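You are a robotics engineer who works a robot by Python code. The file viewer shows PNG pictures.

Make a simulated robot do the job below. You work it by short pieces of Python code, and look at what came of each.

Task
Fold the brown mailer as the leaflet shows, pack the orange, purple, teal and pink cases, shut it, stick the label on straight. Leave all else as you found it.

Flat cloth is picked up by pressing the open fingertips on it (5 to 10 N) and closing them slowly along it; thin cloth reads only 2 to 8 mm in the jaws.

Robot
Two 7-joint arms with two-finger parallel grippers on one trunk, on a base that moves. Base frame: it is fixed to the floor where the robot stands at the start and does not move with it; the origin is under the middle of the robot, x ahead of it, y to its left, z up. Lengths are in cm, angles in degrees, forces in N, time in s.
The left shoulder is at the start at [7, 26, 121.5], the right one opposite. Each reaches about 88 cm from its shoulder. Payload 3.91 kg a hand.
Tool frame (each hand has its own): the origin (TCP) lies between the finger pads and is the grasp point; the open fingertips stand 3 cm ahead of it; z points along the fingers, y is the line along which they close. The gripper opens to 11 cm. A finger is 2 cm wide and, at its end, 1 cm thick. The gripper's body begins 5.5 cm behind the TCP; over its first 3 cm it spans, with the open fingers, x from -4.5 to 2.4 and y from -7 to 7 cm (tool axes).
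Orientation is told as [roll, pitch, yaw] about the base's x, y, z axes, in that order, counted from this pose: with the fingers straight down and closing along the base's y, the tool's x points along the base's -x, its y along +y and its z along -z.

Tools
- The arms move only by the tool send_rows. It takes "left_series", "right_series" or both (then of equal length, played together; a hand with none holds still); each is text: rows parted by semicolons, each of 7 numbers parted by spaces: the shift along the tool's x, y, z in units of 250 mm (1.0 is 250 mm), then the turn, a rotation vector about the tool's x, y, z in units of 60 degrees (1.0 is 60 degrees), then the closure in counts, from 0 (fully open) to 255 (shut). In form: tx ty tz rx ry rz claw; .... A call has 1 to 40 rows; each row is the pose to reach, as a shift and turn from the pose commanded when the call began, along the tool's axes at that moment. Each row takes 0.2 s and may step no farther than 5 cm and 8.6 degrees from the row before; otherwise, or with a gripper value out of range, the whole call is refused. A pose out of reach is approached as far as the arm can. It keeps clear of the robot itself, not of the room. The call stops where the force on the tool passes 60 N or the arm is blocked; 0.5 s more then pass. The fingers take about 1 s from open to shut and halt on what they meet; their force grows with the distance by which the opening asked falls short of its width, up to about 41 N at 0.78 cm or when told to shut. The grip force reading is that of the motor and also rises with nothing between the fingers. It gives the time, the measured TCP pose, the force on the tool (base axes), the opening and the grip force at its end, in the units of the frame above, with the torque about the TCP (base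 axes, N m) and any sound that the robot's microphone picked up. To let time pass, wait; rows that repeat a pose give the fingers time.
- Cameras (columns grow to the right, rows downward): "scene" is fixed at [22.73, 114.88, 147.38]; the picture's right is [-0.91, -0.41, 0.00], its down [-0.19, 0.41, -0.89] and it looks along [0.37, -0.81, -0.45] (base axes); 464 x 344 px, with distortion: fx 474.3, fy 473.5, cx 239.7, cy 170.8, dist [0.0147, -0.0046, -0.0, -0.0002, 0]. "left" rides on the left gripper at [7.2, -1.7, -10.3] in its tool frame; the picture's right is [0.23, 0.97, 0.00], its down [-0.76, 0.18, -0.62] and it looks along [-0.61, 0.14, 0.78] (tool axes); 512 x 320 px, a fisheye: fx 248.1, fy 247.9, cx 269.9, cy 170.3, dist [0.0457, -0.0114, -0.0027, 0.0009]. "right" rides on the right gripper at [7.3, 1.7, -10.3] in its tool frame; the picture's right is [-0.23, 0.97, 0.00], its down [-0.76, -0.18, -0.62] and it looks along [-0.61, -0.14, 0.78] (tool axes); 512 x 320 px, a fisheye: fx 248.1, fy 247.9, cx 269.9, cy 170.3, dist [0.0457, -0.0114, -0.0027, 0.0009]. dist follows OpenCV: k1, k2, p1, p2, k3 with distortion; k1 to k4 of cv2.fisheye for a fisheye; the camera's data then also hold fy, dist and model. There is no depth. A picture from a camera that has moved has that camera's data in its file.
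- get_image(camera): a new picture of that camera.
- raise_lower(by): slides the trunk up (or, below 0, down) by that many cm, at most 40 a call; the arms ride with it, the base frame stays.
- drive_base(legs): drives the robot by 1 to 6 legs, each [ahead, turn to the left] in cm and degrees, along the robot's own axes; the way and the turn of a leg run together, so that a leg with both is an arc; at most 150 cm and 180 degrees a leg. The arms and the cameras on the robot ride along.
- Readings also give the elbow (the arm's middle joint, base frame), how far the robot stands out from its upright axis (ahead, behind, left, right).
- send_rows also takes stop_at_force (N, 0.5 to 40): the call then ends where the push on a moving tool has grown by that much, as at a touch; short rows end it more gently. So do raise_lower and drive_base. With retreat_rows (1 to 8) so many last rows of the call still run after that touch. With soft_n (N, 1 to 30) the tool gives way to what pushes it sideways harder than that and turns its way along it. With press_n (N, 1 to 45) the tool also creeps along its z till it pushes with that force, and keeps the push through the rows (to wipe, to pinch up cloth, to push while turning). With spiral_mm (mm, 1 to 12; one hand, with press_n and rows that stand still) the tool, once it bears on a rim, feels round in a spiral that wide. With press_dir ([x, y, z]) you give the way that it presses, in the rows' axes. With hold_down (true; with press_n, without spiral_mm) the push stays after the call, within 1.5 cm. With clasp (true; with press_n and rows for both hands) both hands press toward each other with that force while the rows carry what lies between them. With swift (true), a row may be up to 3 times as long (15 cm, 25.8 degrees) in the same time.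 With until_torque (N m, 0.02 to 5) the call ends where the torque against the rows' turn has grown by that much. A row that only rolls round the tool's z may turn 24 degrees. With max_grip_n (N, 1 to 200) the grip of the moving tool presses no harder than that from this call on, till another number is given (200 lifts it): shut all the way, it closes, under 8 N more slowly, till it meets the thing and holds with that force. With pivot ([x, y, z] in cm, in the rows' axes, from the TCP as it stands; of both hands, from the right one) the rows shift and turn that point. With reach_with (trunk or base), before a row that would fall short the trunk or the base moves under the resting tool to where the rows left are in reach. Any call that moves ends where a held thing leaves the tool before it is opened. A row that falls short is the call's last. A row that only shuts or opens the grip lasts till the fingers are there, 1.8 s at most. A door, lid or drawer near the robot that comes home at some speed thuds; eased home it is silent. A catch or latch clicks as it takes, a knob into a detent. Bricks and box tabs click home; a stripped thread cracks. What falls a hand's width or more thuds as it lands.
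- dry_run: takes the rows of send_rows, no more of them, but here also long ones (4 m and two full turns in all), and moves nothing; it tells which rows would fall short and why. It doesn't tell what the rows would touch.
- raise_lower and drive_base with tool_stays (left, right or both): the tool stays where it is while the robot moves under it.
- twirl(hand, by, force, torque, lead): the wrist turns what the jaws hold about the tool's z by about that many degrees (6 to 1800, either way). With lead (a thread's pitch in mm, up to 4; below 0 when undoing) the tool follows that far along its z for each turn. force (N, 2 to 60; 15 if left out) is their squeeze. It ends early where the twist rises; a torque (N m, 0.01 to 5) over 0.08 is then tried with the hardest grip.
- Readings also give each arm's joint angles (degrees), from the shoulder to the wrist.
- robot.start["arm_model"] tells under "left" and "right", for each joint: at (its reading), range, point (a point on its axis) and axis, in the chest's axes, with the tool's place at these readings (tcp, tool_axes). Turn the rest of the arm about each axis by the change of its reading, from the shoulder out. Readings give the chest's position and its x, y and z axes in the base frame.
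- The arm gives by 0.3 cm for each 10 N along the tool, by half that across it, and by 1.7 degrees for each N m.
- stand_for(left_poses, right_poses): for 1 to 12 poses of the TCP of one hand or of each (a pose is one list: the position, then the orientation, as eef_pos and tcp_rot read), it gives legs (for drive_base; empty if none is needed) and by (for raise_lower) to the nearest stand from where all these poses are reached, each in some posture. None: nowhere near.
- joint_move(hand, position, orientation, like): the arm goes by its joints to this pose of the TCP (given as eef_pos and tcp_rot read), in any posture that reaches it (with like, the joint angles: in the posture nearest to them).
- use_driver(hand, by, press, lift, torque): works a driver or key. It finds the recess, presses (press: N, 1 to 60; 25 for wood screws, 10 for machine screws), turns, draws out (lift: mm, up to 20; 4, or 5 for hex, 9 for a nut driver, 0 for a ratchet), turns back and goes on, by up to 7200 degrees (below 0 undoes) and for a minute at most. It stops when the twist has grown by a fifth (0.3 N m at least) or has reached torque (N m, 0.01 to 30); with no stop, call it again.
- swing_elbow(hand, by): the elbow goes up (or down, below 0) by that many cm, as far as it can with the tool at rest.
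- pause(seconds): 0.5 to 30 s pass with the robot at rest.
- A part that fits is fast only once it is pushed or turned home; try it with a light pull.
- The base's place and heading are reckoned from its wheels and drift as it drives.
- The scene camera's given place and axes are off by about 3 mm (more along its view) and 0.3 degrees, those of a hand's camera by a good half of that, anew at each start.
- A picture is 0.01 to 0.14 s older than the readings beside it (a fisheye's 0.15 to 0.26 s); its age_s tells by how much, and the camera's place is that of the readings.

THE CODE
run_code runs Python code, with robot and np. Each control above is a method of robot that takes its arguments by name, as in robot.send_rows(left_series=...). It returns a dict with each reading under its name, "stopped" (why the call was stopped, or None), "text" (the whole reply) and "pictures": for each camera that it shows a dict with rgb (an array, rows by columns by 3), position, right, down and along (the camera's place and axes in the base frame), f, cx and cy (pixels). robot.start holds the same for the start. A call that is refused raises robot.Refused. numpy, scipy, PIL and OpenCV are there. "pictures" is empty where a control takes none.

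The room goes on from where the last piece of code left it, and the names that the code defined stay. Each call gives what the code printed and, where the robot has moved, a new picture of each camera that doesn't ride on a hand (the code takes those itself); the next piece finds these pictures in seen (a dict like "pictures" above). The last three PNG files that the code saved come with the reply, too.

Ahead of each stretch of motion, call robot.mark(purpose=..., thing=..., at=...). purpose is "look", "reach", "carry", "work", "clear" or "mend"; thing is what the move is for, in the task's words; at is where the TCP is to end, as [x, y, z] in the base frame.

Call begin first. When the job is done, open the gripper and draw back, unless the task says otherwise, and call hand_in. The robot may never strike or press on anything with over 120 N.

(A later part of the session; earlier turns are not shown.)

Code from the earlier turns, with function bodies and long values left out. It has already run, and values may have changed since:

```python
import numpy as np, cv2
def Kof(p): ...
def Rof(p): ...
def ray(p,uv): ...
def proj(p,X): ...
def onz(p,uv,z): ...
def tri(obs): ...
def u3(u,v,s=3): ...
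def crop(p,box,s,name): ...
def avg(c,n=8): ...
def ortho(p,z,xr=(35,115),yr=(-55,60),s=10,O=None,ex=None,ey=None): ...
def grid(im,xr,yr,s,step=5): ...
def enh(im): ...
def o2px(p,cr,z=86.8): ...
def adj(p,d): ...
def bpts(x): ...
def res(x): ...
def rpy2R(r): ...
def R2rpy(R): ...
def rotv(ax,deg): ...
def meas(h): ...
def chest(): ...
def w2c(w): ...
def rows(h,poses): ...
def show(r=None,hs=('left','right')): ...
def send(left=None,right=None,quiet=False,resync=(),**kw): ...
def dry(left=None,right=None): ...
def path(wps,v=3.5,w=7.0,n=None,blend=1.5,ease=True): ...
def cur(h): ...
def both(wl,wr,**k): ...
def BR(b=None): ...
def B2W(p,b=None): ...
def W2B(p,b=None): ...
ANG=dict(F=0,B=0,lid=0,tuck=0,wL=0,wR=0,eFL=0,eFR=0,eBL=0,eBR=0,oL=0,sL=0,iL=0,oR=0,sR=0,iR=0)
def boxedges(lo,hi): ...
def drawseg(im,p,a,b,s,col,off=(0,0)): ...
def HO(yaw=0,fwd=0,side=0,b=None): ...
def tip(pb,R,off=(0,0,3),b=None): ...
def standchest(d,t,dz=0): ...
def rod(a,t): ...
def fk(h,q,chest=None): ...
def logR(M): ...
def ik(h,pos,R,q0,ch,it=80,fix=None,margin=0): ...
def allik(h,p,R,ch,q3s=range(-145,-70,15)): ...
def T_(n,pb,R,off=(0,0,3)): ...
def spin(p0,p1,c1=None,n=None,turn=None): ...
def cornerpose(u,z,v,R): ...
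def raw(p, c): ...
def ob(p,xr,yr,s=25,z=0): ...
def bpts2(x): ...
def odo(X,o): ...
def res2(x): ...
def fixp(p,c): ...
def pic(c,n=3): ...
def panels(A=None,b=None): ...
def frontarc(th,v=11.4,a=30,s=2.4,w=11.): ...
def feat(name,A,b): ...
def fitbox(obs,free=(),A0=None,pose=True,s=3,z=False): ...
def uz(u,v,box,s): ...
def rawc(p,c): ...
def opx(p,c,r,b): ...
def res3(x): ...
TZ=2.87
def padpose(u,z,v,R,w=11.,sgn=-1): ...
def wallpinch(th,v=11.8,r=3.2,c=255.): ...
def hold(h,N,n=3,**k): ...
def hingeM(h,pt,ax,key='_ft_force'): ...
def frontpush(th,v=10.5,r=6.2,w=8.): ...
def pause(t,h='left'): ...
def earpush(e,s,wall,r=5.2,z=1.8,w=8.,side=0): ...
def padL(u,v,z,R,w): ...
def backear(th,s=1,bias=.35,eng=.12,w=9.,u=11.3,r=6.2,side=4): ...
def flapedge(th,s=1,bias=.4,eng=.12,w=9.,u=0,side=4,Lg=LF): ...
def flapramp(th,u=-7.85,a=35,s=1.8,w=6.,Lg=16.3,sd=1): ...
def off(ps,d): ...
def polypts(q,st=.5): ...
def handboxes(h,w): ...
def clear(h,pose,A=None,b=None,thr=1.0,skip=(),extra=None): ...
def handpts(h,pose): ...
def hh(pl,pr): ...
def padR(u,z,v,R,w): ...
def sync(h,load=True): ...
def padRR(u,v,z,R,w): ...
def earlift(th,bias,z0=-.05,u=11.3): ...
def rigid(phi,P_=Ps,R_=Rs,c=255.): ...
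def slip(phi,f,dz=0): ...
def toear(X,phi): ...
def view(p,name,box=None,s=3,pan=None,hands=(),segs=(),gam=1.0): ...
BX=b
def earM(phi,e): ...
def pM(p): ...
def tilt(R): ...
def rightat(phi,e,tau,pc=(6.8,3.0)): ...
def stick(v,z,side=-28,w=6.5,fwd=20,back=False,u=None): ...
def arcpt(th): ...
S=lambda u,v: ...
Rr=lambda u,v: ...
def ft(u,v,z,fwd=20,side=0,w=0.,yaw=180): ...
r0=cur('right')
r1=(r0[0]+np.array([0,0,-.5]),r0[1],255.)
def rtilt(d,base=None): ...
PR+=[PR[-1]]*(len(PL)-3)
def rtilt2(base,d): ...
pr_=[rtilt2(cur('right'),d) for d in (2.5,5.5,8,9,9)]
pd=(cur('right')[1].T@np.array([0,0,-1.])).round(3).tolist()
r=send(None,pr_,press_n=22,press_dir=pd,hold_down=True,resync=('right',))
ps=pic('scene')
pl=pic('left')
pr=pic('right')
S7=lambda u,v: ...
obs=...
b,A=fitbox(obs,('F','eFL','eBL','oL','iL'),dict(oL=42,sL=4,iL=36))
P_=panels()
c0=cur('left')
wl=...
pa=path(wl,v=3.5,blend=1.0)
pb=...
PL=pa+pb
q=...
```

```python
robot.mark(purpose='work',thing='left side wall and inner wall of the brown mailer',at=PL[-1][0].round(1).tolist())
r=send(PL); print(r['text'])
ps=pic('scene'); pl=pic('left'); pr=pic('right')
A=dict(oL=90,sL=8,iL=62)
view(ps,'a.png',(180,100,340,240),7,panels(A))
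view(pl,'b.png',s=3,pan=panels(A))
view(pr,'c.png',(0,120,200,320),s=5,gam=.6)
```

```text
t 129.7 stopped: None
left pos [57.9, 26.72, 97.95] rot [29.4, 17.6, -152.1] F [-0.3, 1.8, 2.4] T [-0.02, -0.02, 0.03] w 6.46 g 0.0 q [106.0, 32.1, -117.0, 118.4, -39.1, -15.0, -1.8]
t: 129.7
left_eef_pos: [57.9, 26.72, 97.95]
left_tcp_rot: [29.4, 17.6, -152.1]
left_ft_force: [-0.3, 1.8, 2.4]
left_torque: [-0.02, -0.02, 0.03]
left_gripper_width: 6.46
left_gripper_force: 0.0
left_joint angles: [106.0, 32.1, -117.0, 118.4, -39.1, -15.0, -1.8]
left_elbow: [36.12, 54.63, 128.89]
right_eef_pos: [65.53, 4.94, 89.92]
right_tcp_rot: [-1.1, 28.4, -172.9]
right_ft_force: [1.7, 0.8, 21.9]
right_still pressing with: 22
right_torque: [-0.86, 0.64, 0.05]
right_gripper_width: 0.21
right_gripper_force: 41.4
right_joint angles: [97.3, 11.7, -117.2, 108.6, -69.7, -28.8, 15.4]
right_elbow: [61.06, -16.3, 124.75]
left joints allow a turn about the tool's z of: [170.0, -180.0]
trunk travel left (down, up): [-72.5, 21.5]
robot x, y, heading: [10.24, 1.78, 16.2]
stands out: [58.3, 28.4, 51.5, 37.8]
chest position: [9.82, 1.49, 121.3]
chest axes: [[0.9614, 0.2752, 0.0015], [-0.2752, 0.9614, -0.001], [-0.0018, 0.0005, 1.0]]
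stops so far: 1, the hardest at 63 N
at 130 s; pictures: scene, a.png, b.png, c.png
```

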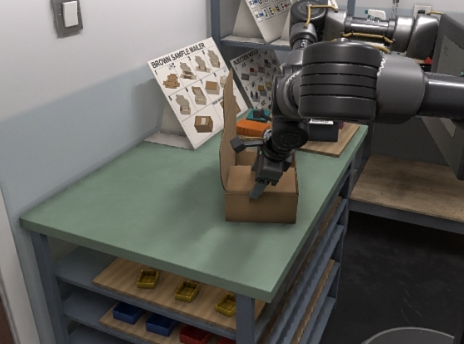

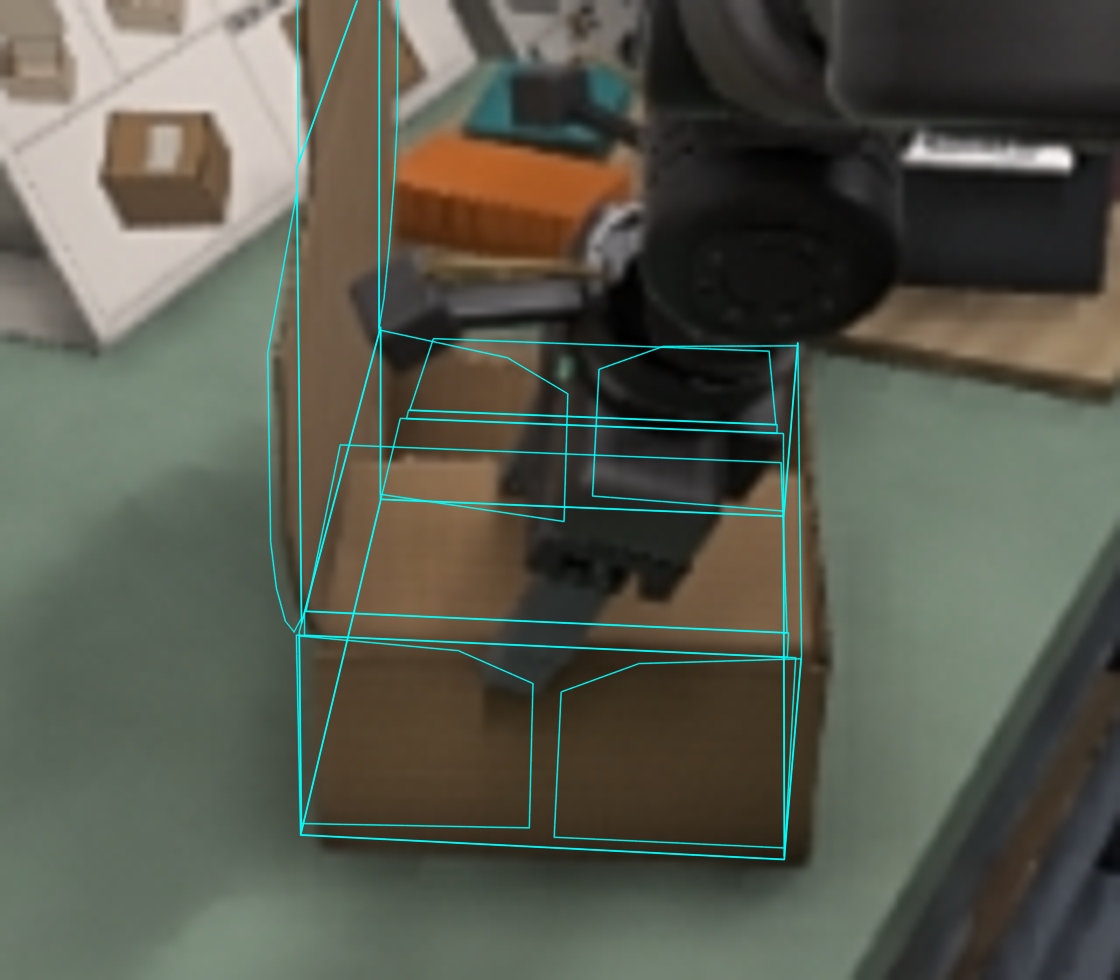

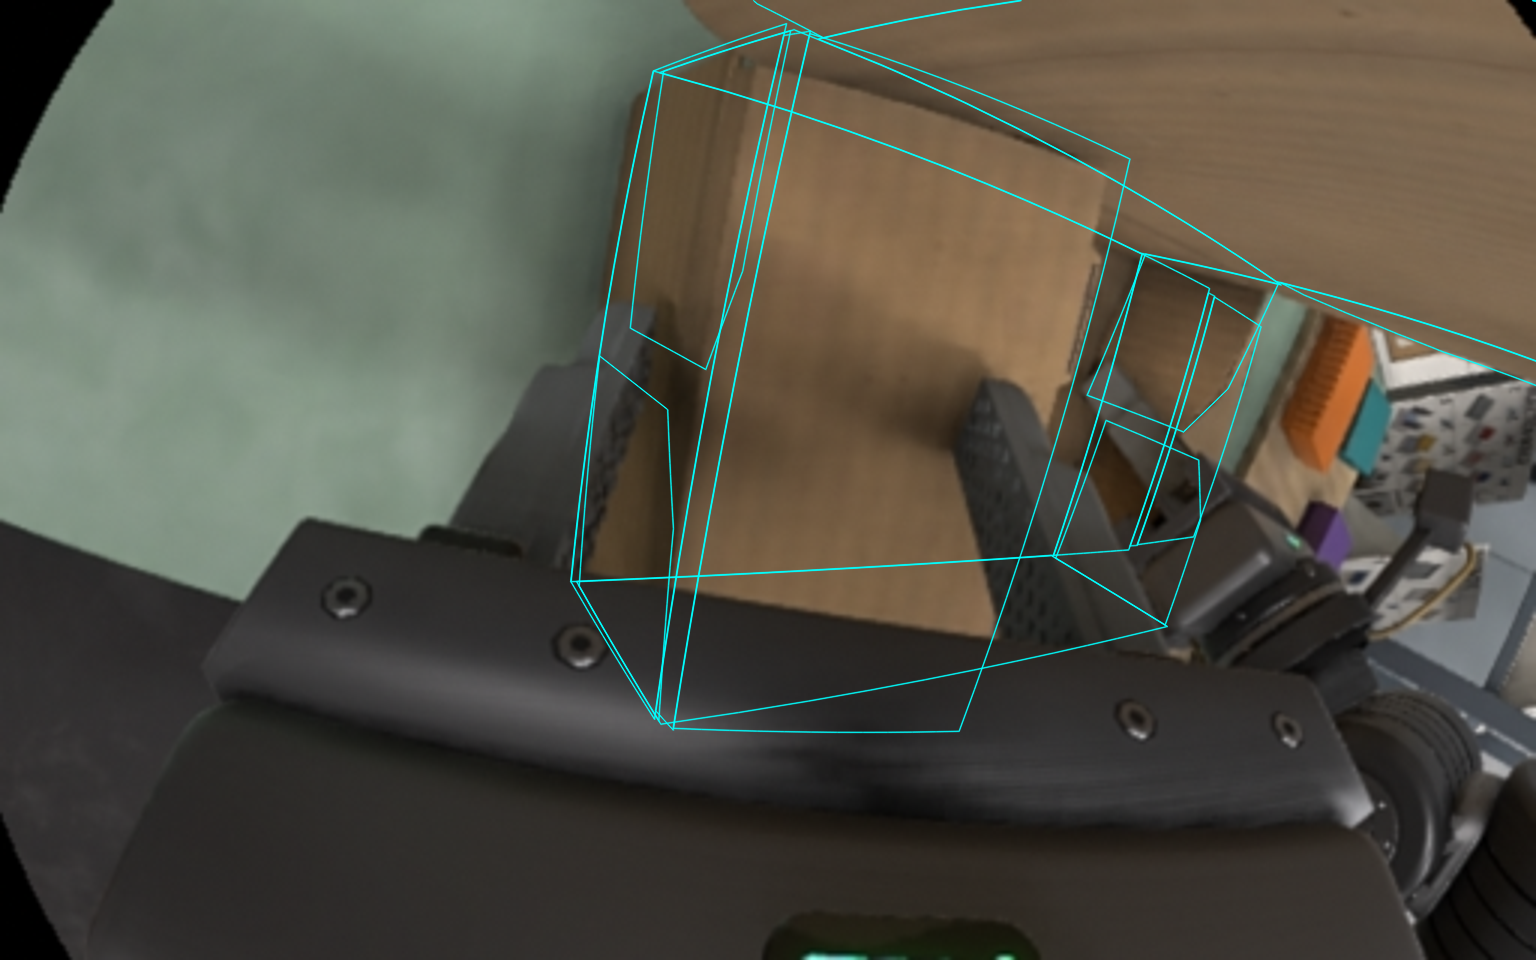

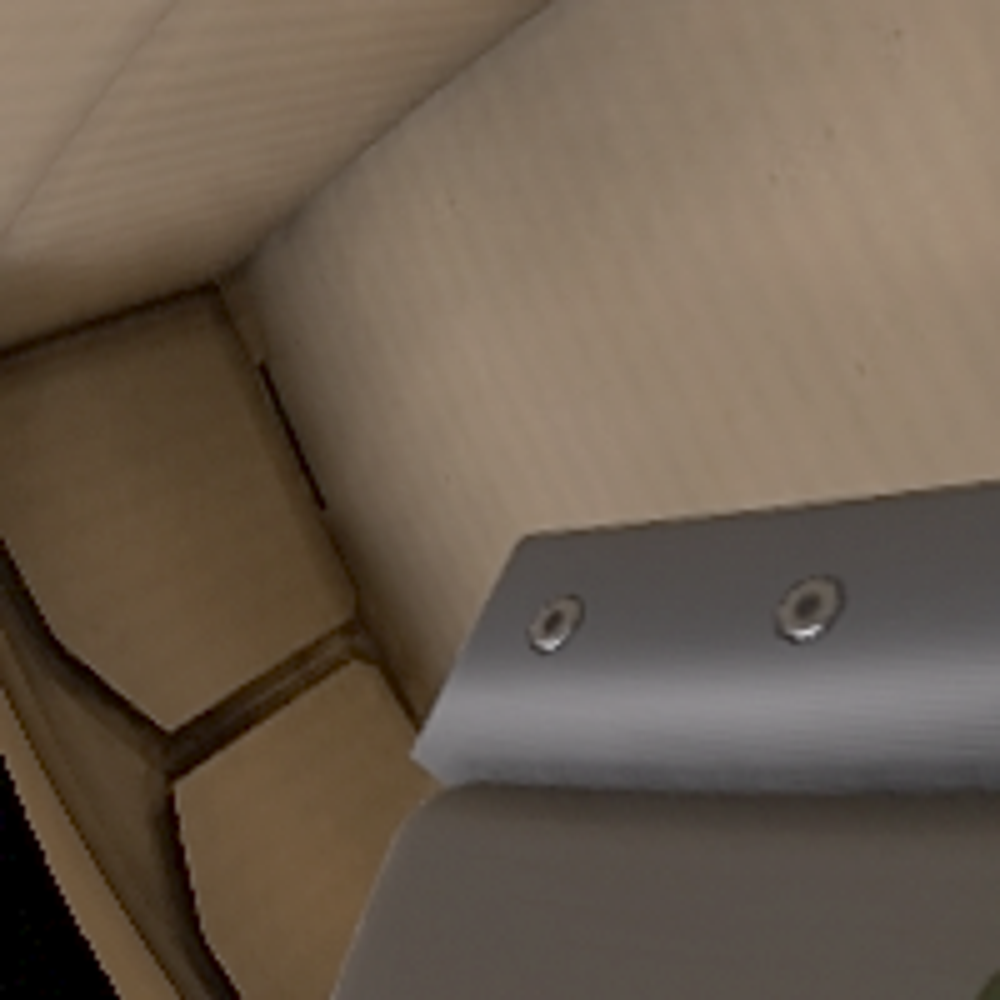

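```python
R5=lambda u,v: uz(u,v,(0,120),5)
obs=[(ps,'oL:1',S7(320,844)),(ps,'oL:0',S7(806,864)),(ps,'oL:2',S7(318,650)),(ps,'oL:3',S7(820,670)),(ps,'iL:2',S7(352,461)),(ps,'F:2',S7(826,660)),(ps,'F:3',S7(800,348)),
(pl,'BL',u3(639,96)),(pl,'oL:2',u3(735,56)),(pl,'iL:2',u3(1105,178)),(pl,'B:3',u3(1272,291)),(pr,'sLB',R5(293,437)),(pr,'eBL:2',R5(172,732)),(pr,'eFL:2',R5(174,782))]
obs=[(p,('B:2x' if n=='B:3' else n),uv) for p,n,uv in obs if n!='B:3']+[(pl,'B:3',u3(1272,291))]
b,A=fitbox(obs,('F','eFL','eBL','oL','iL'),dict(oL=90,sL=8,iL=62))
BX.update(c=b['c'],yaw=b['yaw']); ANG.update({k:A[k] for k in A})
P_=panels()
for k in ('eFL','eBL','oL','iL'): print(k,[W2B(x).round(2).tolist() for x in P_[k]])
R_=meas('left')[1]; print(tilt(R_), W2B(meas('left')[0]+R_@np.array([0,3.35,TZ])),W2B(meas('left')[0]+R_@np.array([0,-3.35,TZ])), W2B(cur('left')[0])-W2B(meas('left')[0]))
view(pl,'b.png',s=3,pan=panels())
```

```text
shift [-0.67  0.16  0.  ] dyaw 1.12 {'F': np.float64(89.9), 'eFL': np.float64(88.2), 'eBL': np.float64(95.7), 'oL': np.float64(85.6), 'iL': np.float64(64.6)} res [ 0.8 -0.4  0.8 -0.5  0.4 -0.   0.6 -0.3  1.  -1.1 -0.3 -0.6  0.5 -0.8 -0.9  0.5  0.5 -1.4 -0.4 -0.3  0.4  0.5 -0.1 -0.2 -0.  -0.   1.2  0.3]
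eFL [[-8.17, 12.55, 0.33], [-0.43, 12.79, 0.34], [-0.45, 12.79, 5.99], [-2.94, 12.72, 7.19], [-8.18, 12.55, 7.63]]
eBL [[8.17, 12.55, 0.33], [0.47, 11.78, 0.26], [0.42, 11.78, 5.91], [2.88, 12.03, 7.13], [8.1, 12.55, 7.63]]
oL [[-8.17, 12.75, 0.0], [8.17, 12.75, 0.0], [8.17, 13.34, 7.75], [-8.17, 13.34, 7.75]]
iL [[-7.85, 13.29, 8.6], [7.85, 13.29, 8.6], [7.54, 6.17, 11.44], [-7.54, 6.17, 11.44]]
(np.float64(21.821591898816635), np.float64(-28.29286105961516)) [ 1.77  8.04 10.69] [ 1.9  13.96  7.56] [ 0.05  0.02 -0.16]
at 130 s; pictures: b.png
```

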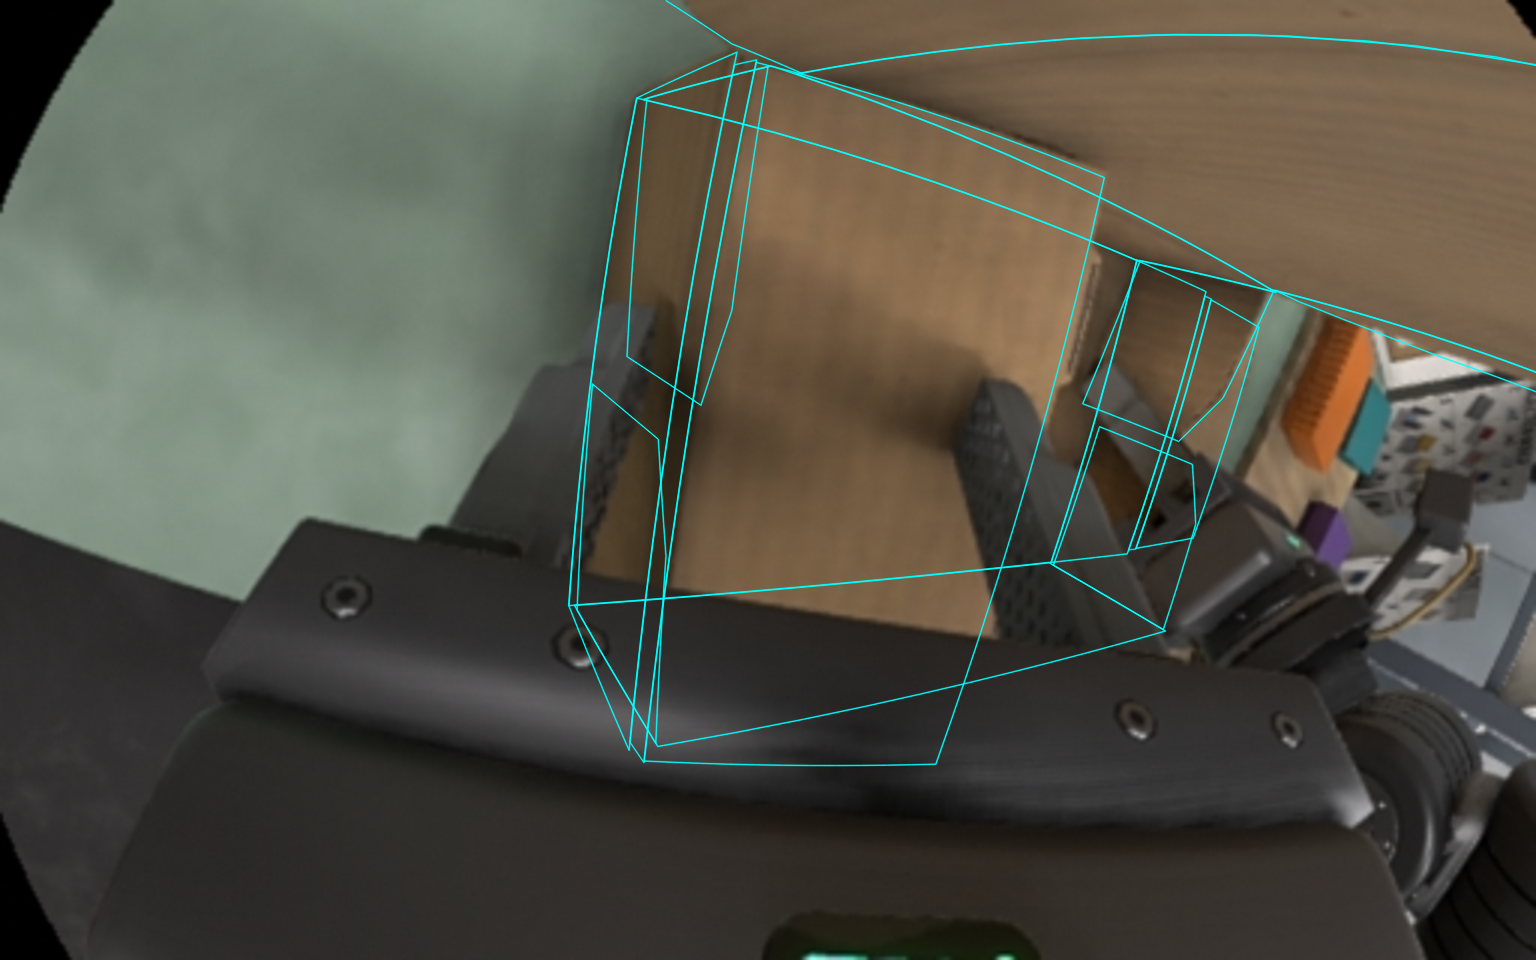

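```python
w2=[cur('left'),stick(7.55,9.9,-28,6.46,u=1.7),stick(7.3,8.7,-26,6.46,u=1.6),stick(7.15,7.4,-20,6.46,u=1.5),stick(7.5,6.1,-10,5.65,u=1.4),stick(8.3,4.8,-3,4.75,u=1.3)]
pb=path(w2,v=1.0,w=4.0,blend=.5)
for q in pb:
    w=11*(1-q[2]/255); print(W2B(q[0]).round(1),round(w,2),'outer pad',W2B(q[0]+q[1]@np.array([0,-(w/2+.12),TZ])).round(2),clear('left',q,thr=1.0,skip=('base','oL','sL','iL','eBL','eFL')))
print(hh(pb[-1:],[cur('right')]))
r=send(pb,stop_at_force=14); print(r['text'])
ps=pic('scene'); pl=pic('left'); pr=pic('right')
A=dict(oL=89,sL=15,iL=120)
view(ps,'a.png',(180,100,340,240),7,panels(A))
view(pl,'b.png',s=3,pan=panels(A))
view(pr,'c.png',(0,120,200,320),s=5,gam=.6)
```

```text
[ 0.8 12.  11. ] 6.48 outer pad [ 1.82 13.73  7.02] []
[ 0.7 11.7 10.2] 6.46 outer pad [ 1.66 13.42  6.29] []
[ 0.6 11.4  9.5] 6.46 outer pad [ 1.58 13.37  5.66] []
[ 0.5 11.3  9. ] 6.46 outer pad [ 1.52 13.43  5.27] []
[ 0.5 11.1  8.7] 6.27 outer pad [ 1.48 13.42  5.11] []
[ 0.5 11.   8.5] 5.98 outer pad [ 1.44 13.37  5.09] []
[ 0.4 10.9  8.2] 5.69 outer pad [ 1.4  13.34  5.04] []
[ 0.4 10.9  7.9] 5.25 outer pad [ 1.36 13.3   4.84] []
[ 0.3 10.9  7.5] 4.91 outer pad [ 1.32 13.29  4.64] []
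[ 0.3 10.9  7.4] 4.75 outer pad [ 1.3  13.28  4.54] []
[9.5]
t 131.1 stopped: stopped in row 3 (left hand): the force on the tool changed by as much as was asked; the commanded pose now lies on the row's line, as far along as the tool got
left pos [57.99, 26.25, 97.15] rot [28.3, 18.2, -151.2] F [-1.0, 0.4, 0.4] T [0.04, 0.02, -0.02] w 6.51 g 0.5 q [105.2, 30.4, -117.1, 118.5, -40.3, -17.5, 0.1]
t: 131.1
left_eef_pos: [57.99, 26.25, 97.15]
left_tcp_rot: [28.3, 18.2, -151.2]
left_ft_force: [-1.0, 0.4, 0.4]
left_torque: [0.04, 0.02, -0.02]
left_gripper_width: 6.51
left_gripper_force: 0.5
left_joint angles: [105.2, 30.4, -117.1, 118.5, -40.3, -17.5, 0.1]
left_elbow: [36.99, 53.41, 129.0]
right_eef_pos: [65.54, 4.92, 89.93]
right_tcp_rot: [-1.3, 28.5, -173.0]
right_ft_force: [1.9, 0.8, 22.8]
right_still pressing with: 22
right_torque: [-0.65, 0.6, 0.08]
right_gripper_width: 0.21
right_gripper_force: 41.2
right_joint angles: [97.3, 11.9, -117.1, 108.7, -69.5, -28.9, 15.1]
right_elbow: [61.11, -16.34, 124.29]
left joints allow a turn about the tool's z of: [170.0, -170.0]
trunk travel left (down, up): [-72.3, 21.7]
robot x, y, heading: [10.24, 1.78, 16.1]
stands out: [57.9, 28.4, 50.5, 37.9]
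chest position: [9.81, 1.48, 121.29]
chest axes: [[0.9615, 0.2747, 0.0017], [-0.2747, 0.9615, -0.0009], [-0.0018, 0.0004, 1.0]]
stops so far: 1, the hardest at 63 N
stopped in row 3 (left hand): the force on the tool changed by as much as was asked; the commanded pose now lies on the row's line, as far along as the tool got
at 131 s; pictures: scene, a.png, b.png, c.png
```

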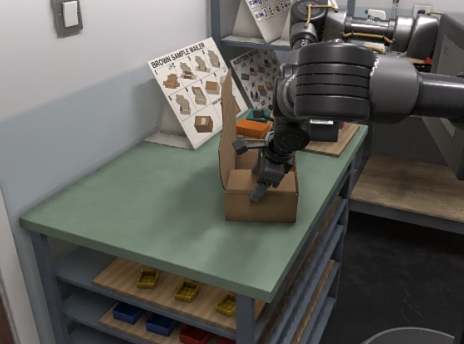

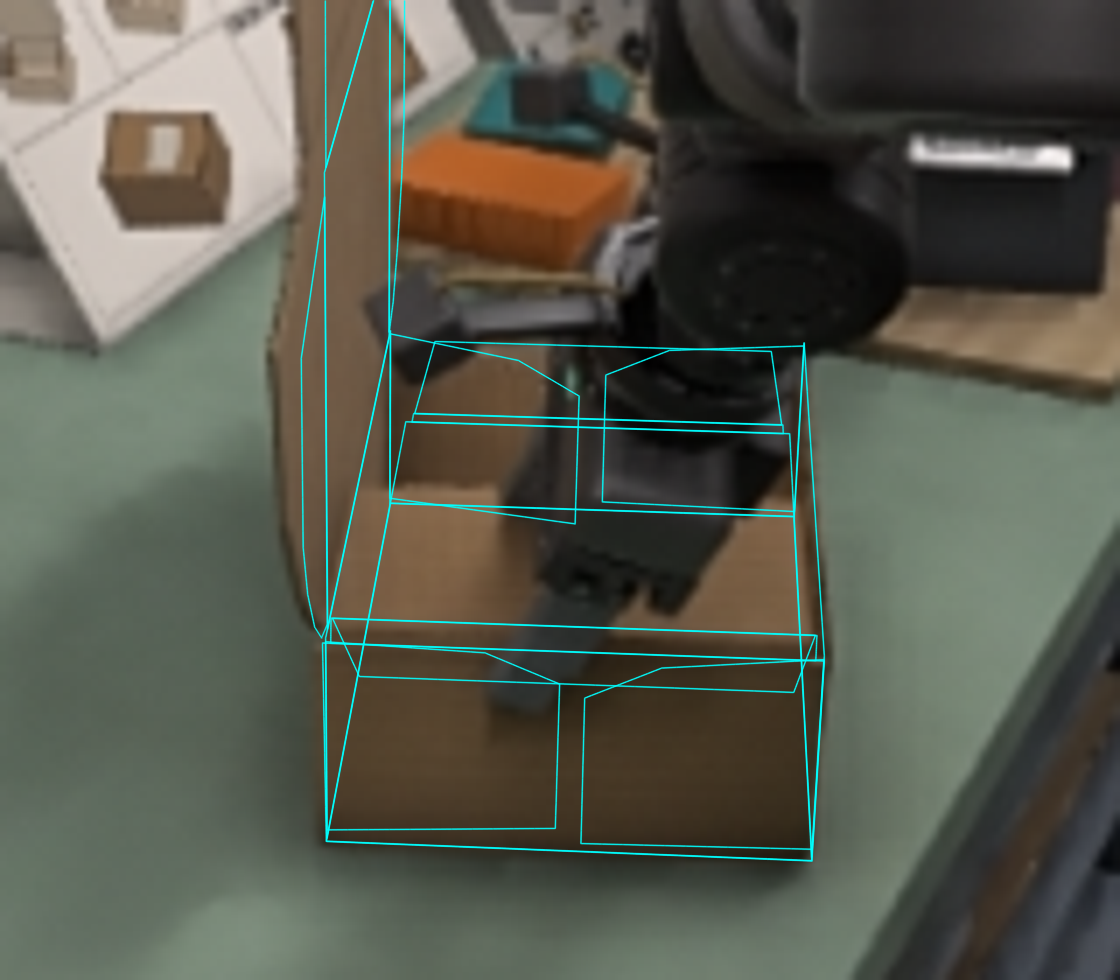

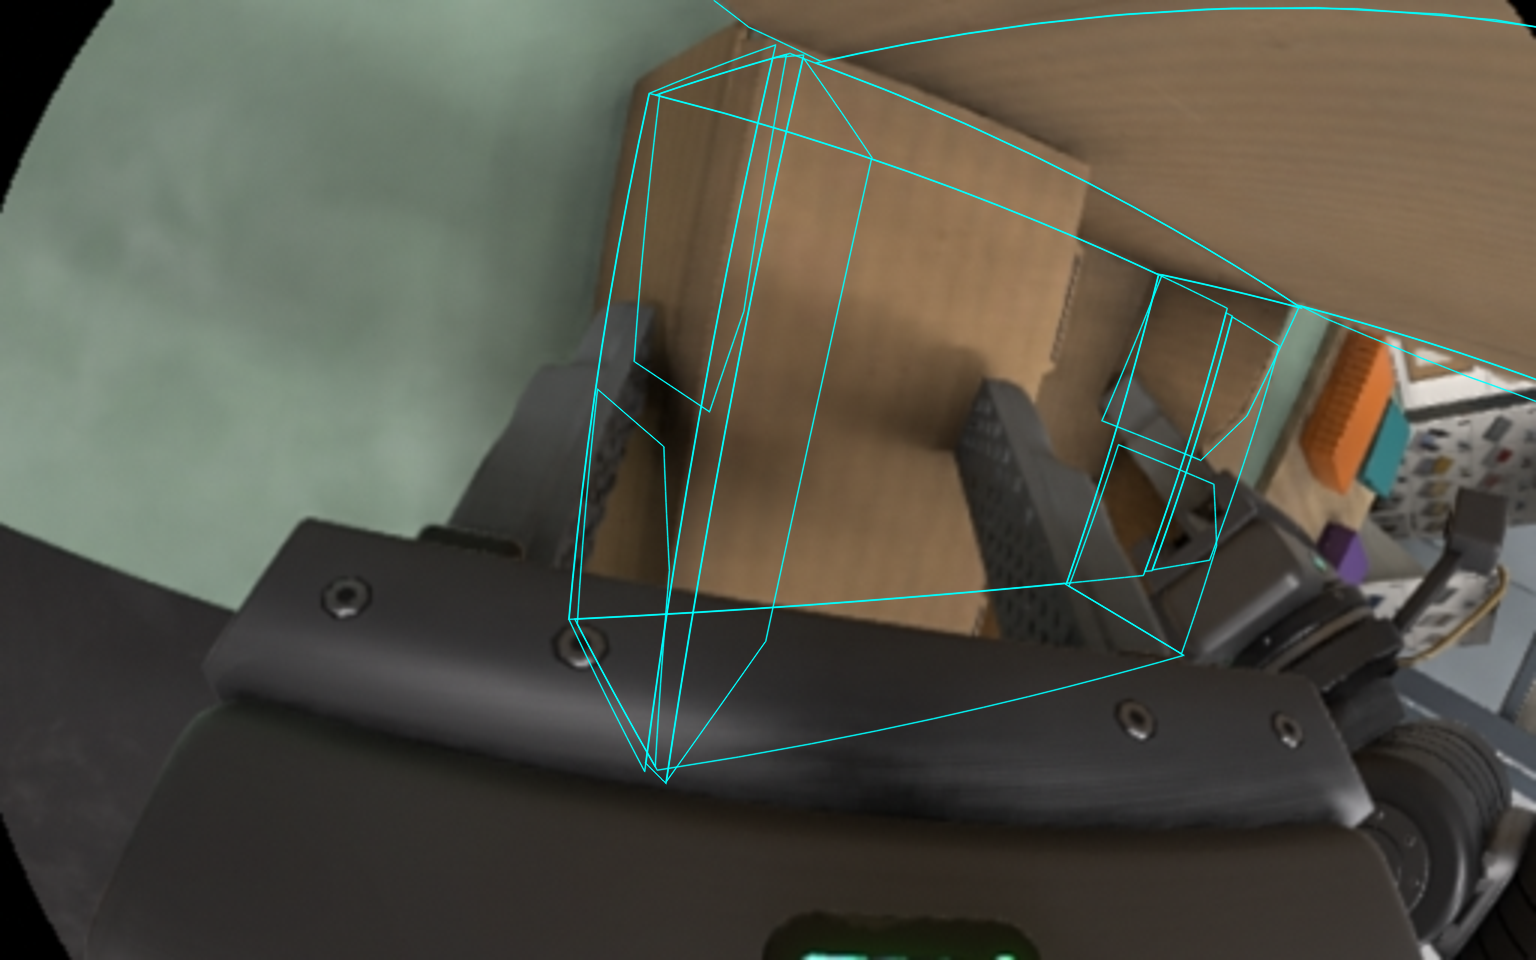

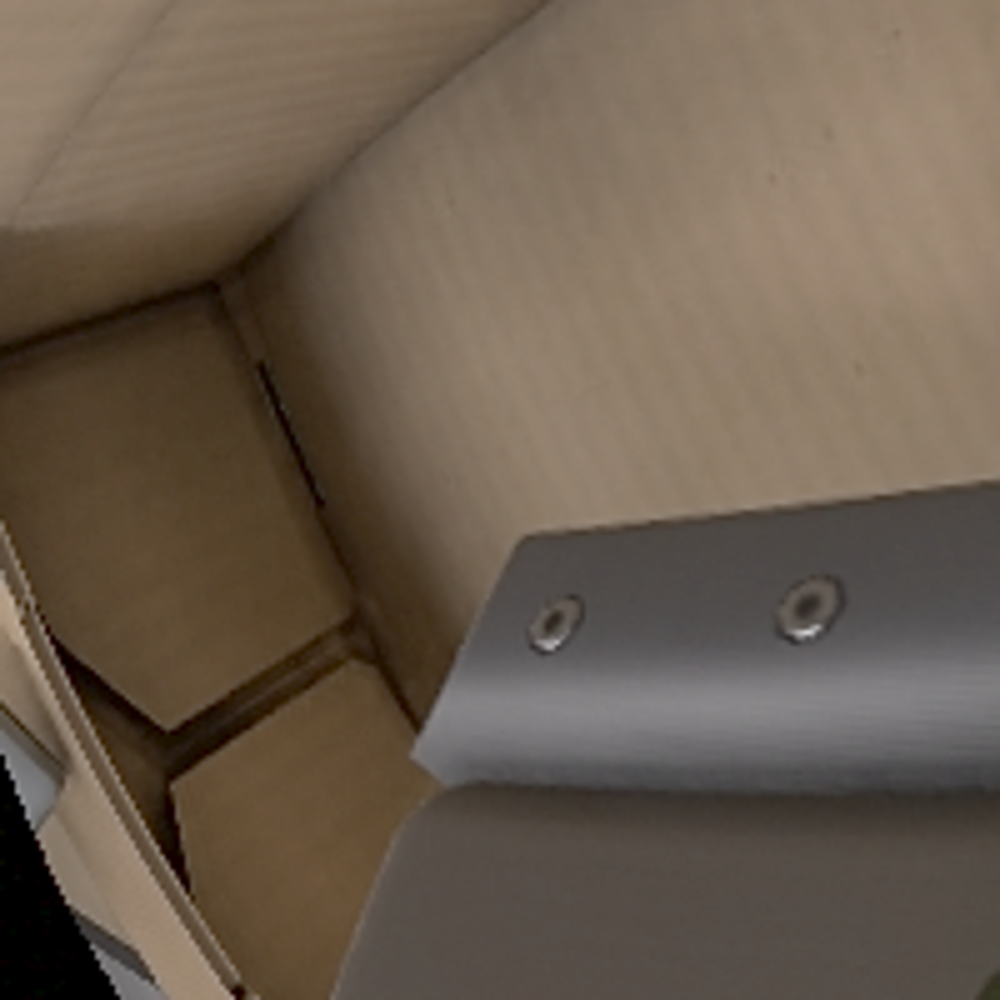

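```python
ps=pic('scene',6); pl=pic('left',6); pr=pic('right',6)
obs=[(ps,'oL:1',S7(316,846)),(ps,'oL:0',S7(812,868)),(ps,'oL:2',S7(313,652)),(ps,'oL:3',S7(826,672)),(ps,'iL:2',S7(357,487)),(ps,'F:3',S7(803,350)),
(pl,'BL',u3(638,83)),(pl,'oL:2',u3(742,26)),(pl,'iL:2',u3(1090,166)),(pl,'B:3',u3(1292,304)),(pr,'sLB',R5(291,435)),(pr,'eBL:2',R5(171,731)),(pr,'eFL:2',R5(171,780))]
b,A=fitbox(obs,('F','eFL','eBL','oL','iL'),dict(oL=90,sL=8,iL=72))
R_=meas('left')[1]; print(tilt(R_), W2B(meas('left')[0]+R_@np.array([0,3.37,TZ]),b),W2B(meas('left')[0]+R_@np.array([0,-3.37,TZ]),b))
P_=panels(A,b)
for k in ('oL','iL'): print(k,[W2B(x,b).round(2).tolist() for x in P_[k]])
view(pl,'a.png',(170,0,400,170),6,gam=.7)
view(ps,'b.png',(205,140,315,230),11,gam=.6)
view(pr,'c.png',(0,120,200,320),s=5,gam=.6,pan=P_)
```

```text
shift [0.11 0.37 0.  ] dyaw -0.04 {'F': np.float64(88.8), 'eFL': np.float64(92.7), 'eBL': np.float64(96.8), 'oL': np.float64(86.0), 'iL': np.float64(75.0)} res [ 0.8  0.1 -0.6 -0.2  0.4  0.3 -0.8  0.1 -0.1  0.1  0.3 -0.5 -0.1  1.  -0.5  0.2  0.1  1.3  2.3 -0.2 -1.2  0.3 -1.7 -1.8 -0.  -0.1]
(np.float64(22.601070024957465), np.float64(-26.840971287102125)) [1.68 7.23 9.83] [ 1.7  13.24  6.79]
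oL [[-8.17, 12.75, 0.0], [8.17, 12.75, 0.0], [8.17, 13.29, 7.75], [-8.17, 13.29, 7.75]]
iL [[-7.85, 13.23, 8.6], [7.85, 13.23, 8.6], [7.54, 5.7, 10.06], [-7.54, 5.7, 10.06]]
at 131 s; pictures: a.png, b.png, c.png
```

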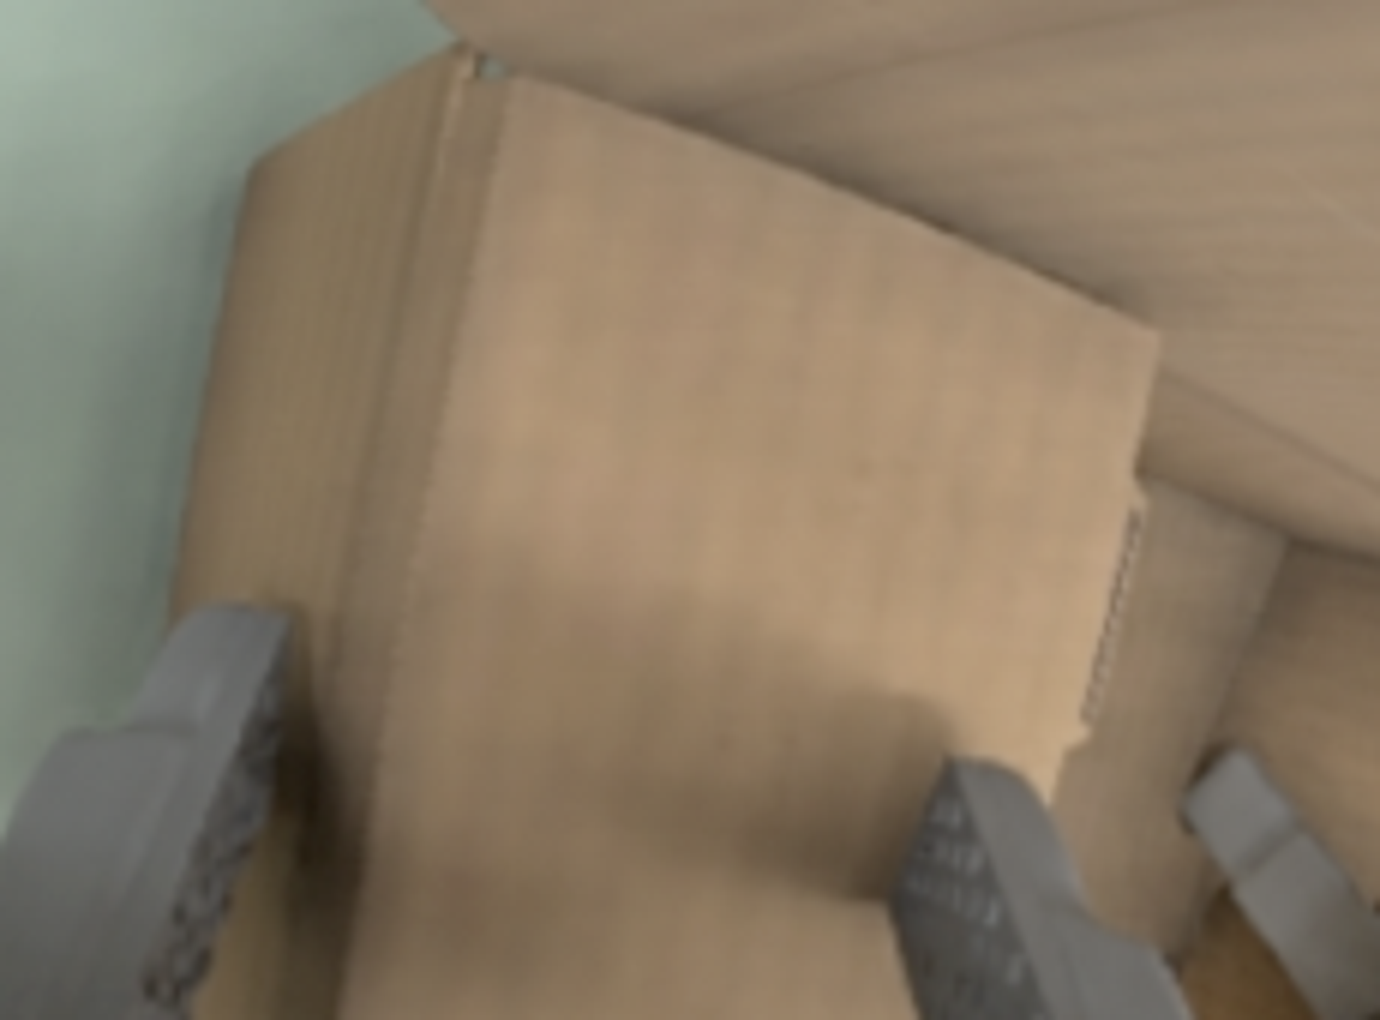

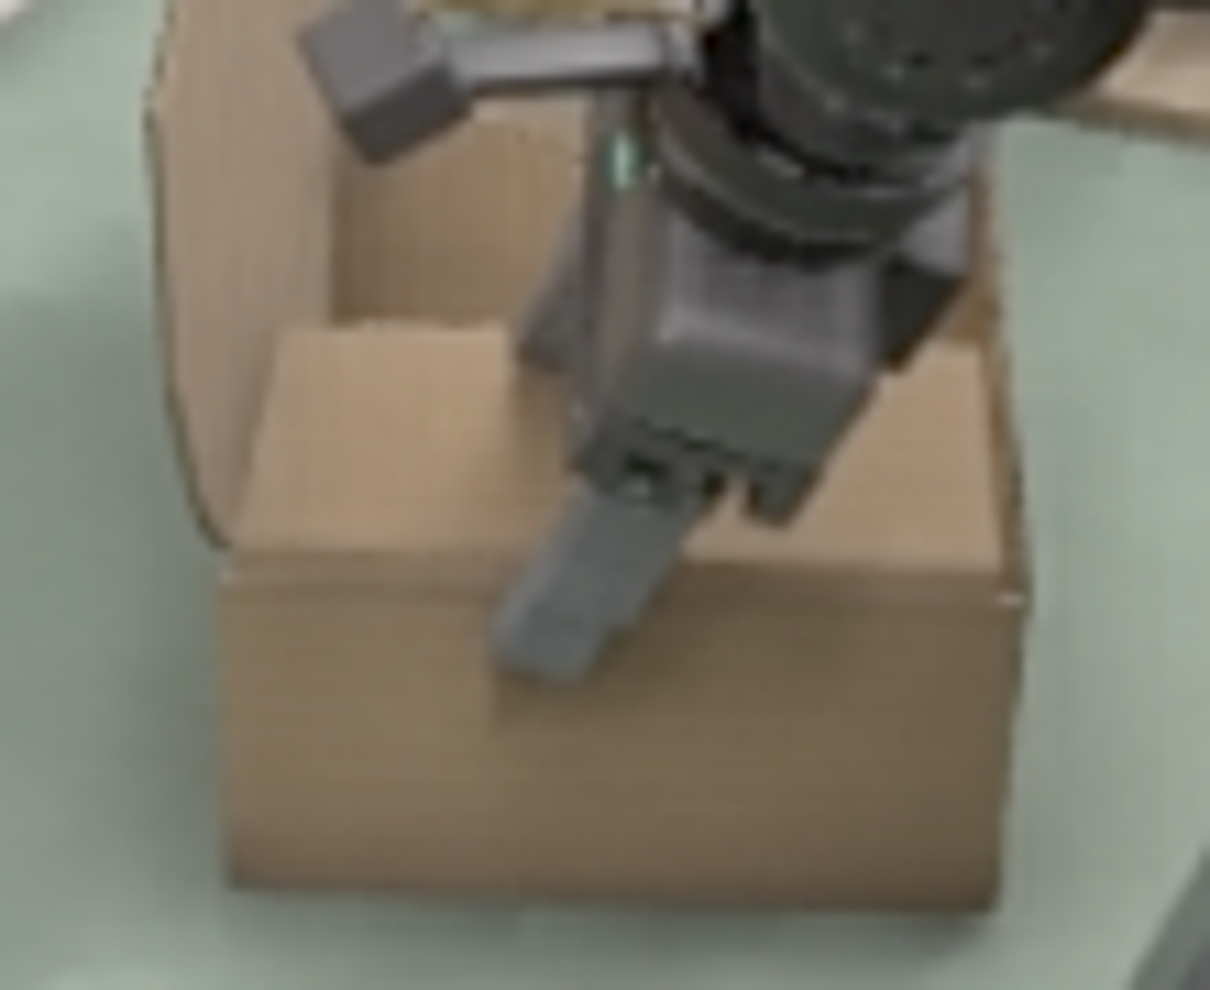

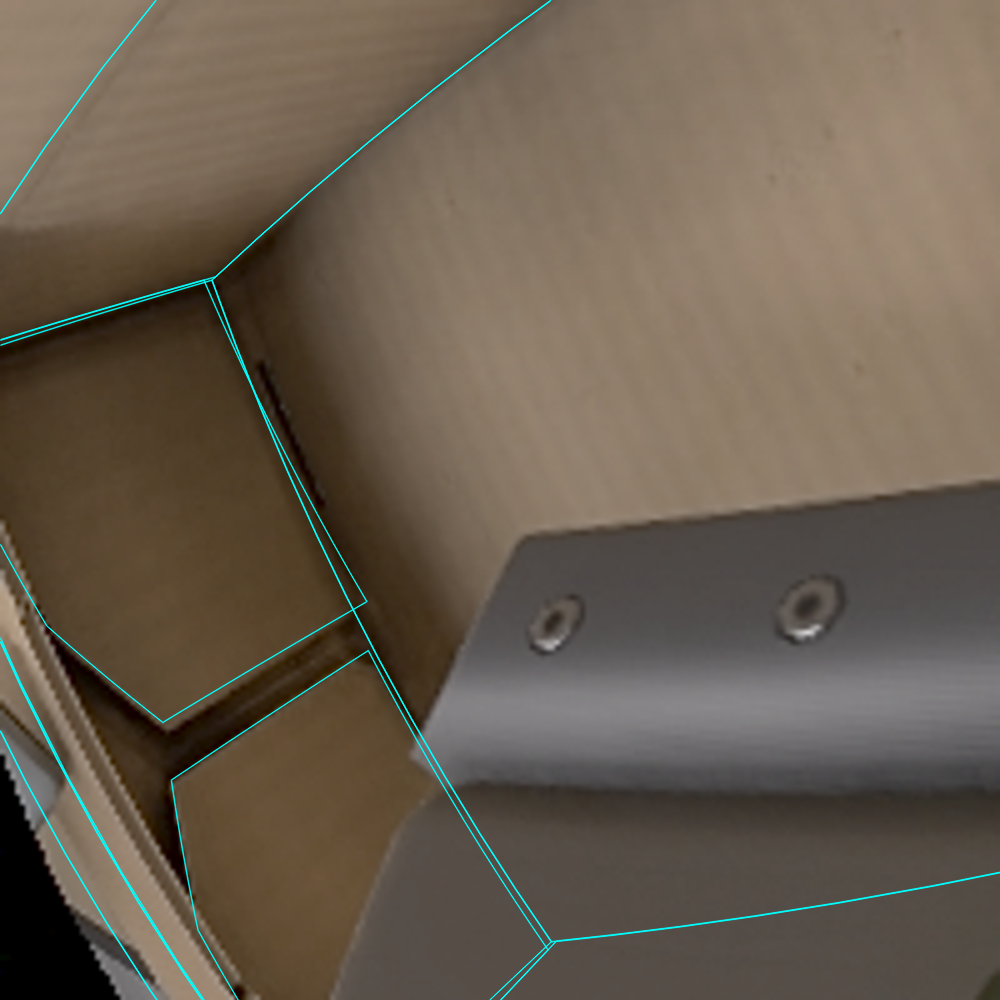

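```python
BX.update(c=b['c'],yaw=b['yaw']); ANG.update({k:A[k] for k in A})
sync('left')
w2=[cur('left'),stick(8.0,9.6,-26,6.46,u=1.65),stick(7.85,8.6,-24,6.46,u=1.6),stick(7.75,7.4,-18,6.46,u=1.5),stick(8.0,6.1,-9,5.7,u=1.4),stick(8.7,4.8,-3,4.8,u=1.3)]
pb=path(w2,v=1.0,w=4.0,blend=.4)
for q in pb:
    w=11*(1-q[2]/255); print(W2B(q[0]).round(1),round(w,2),'outer pad',W2B(q[0]+q[1]@np.array([0,-(w/2+.12),TZ])).round(2))
r=send(pb,stop_at_force=16); print(r['text'])
ps=pic('scene'); pl=pic('left'); pr=pic('right')
A=dict(oL=86,sL=15,iL=120)
view(ps,'a.png',(180,100,340,240),7,panels(A))
view(pl,'b.png',s=3,pan=panels(A))
view(pr,'c.png',(0,120,200,320),s=5,gam=.6)
```

```text
[ 0.7 11.9 10.6] 5.86 outer pad [ 1.67 13.41  6.8 ]
[ 0.6 12.1 10. ] 6.46 outer pad [ 1.61 13.99  6.12]
[ 0.6 11.9  9.4] 6.46 outer pad [ 1.56 14.04  5.64]
[ 0.5 11.8  8.9] 6.44 outer pad [ 1.5  14.11  5.36]
[ 0.5 11.6  8.7] 6.14 outer pad [ 1.46 14.02  5.27]
[ 0.4 11.4  8.4] 5.83 outer pad [ 1.42 13.92  5.19]
[ 0.4 11.4  8. ] 5.39 outer pad [ 1.37 13.83  4.96]
[ 0.3 11.4  7.6] 4.99 outer pad [ 1.32 13.76  4.67]
[ 0.3 11.4  7.4] 4.8 outer pad [ 1.3  13.73  4.54]
t 133.4 stopped: None
left pos [57.47, 25.83, 93.89] rot [3.5, 19.8, -159.6] F [0.2, -1.4, 3.2] T [-0.13, -0.07, 0.01] w 4.79 g 0.2 q [107.7, 12.0, -121.6, 112.0, -58.5, -13.8, 10.7]
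t: 133.4
left_eef_pos: [57.47, 25.83, 93.89]
left_tcp_rot: [3.5, 19.8, -159.6]
left_ft_force: [0.2, -1.4, 3.2]
left_torque: [-0.13, -0.07, 0.01]
left_gripper_width: 4.79
left_gripper_force: 0.2
left_joint angles: [107.7, 12.0, -121.6, 112.0, -58.5, -13.8, 10.7]
left_elbow: [42.94, 43.4, 131.12]
right_eef_pos: [65.55, 4.9, 89.95]
right_tcp_rot: [-1.0, 28.5, -172.9]
right_ft_force: [2.2, 1.0, 23.5]
right_still pressing with: 22
right_torque: [-0.86, 0.51, 0.03]
right_gripper_width: 0.21
right_gripper_force: 41.2
right_joint angles: [97.3, 11.6, -117.2, 108.6, -69.8, -28.8, 15.3]
right_elbow: [61.26, -16.04, 124.5]
left joints allow a turn about the tool's z of: [190.0, -160.0]
trunk travel left (down, up): [-72.3, 21.7]
robot x, y, heading: [10.24, 1.78, 16.2]
stands out: [57.9, 28.4, 38.5, 37.8]
chest position: [9.82, 1.45, 121.41]
chest axes: [[0.9614, 0.275, 0.0017], [-0.275, 0.9614, -0.0003], [-0.0018, -0.0002, 1.0]]
stops so far: 1, the hardest at 63 N
at 133 s; pictures: scene, a.png, b.png, c.png
```

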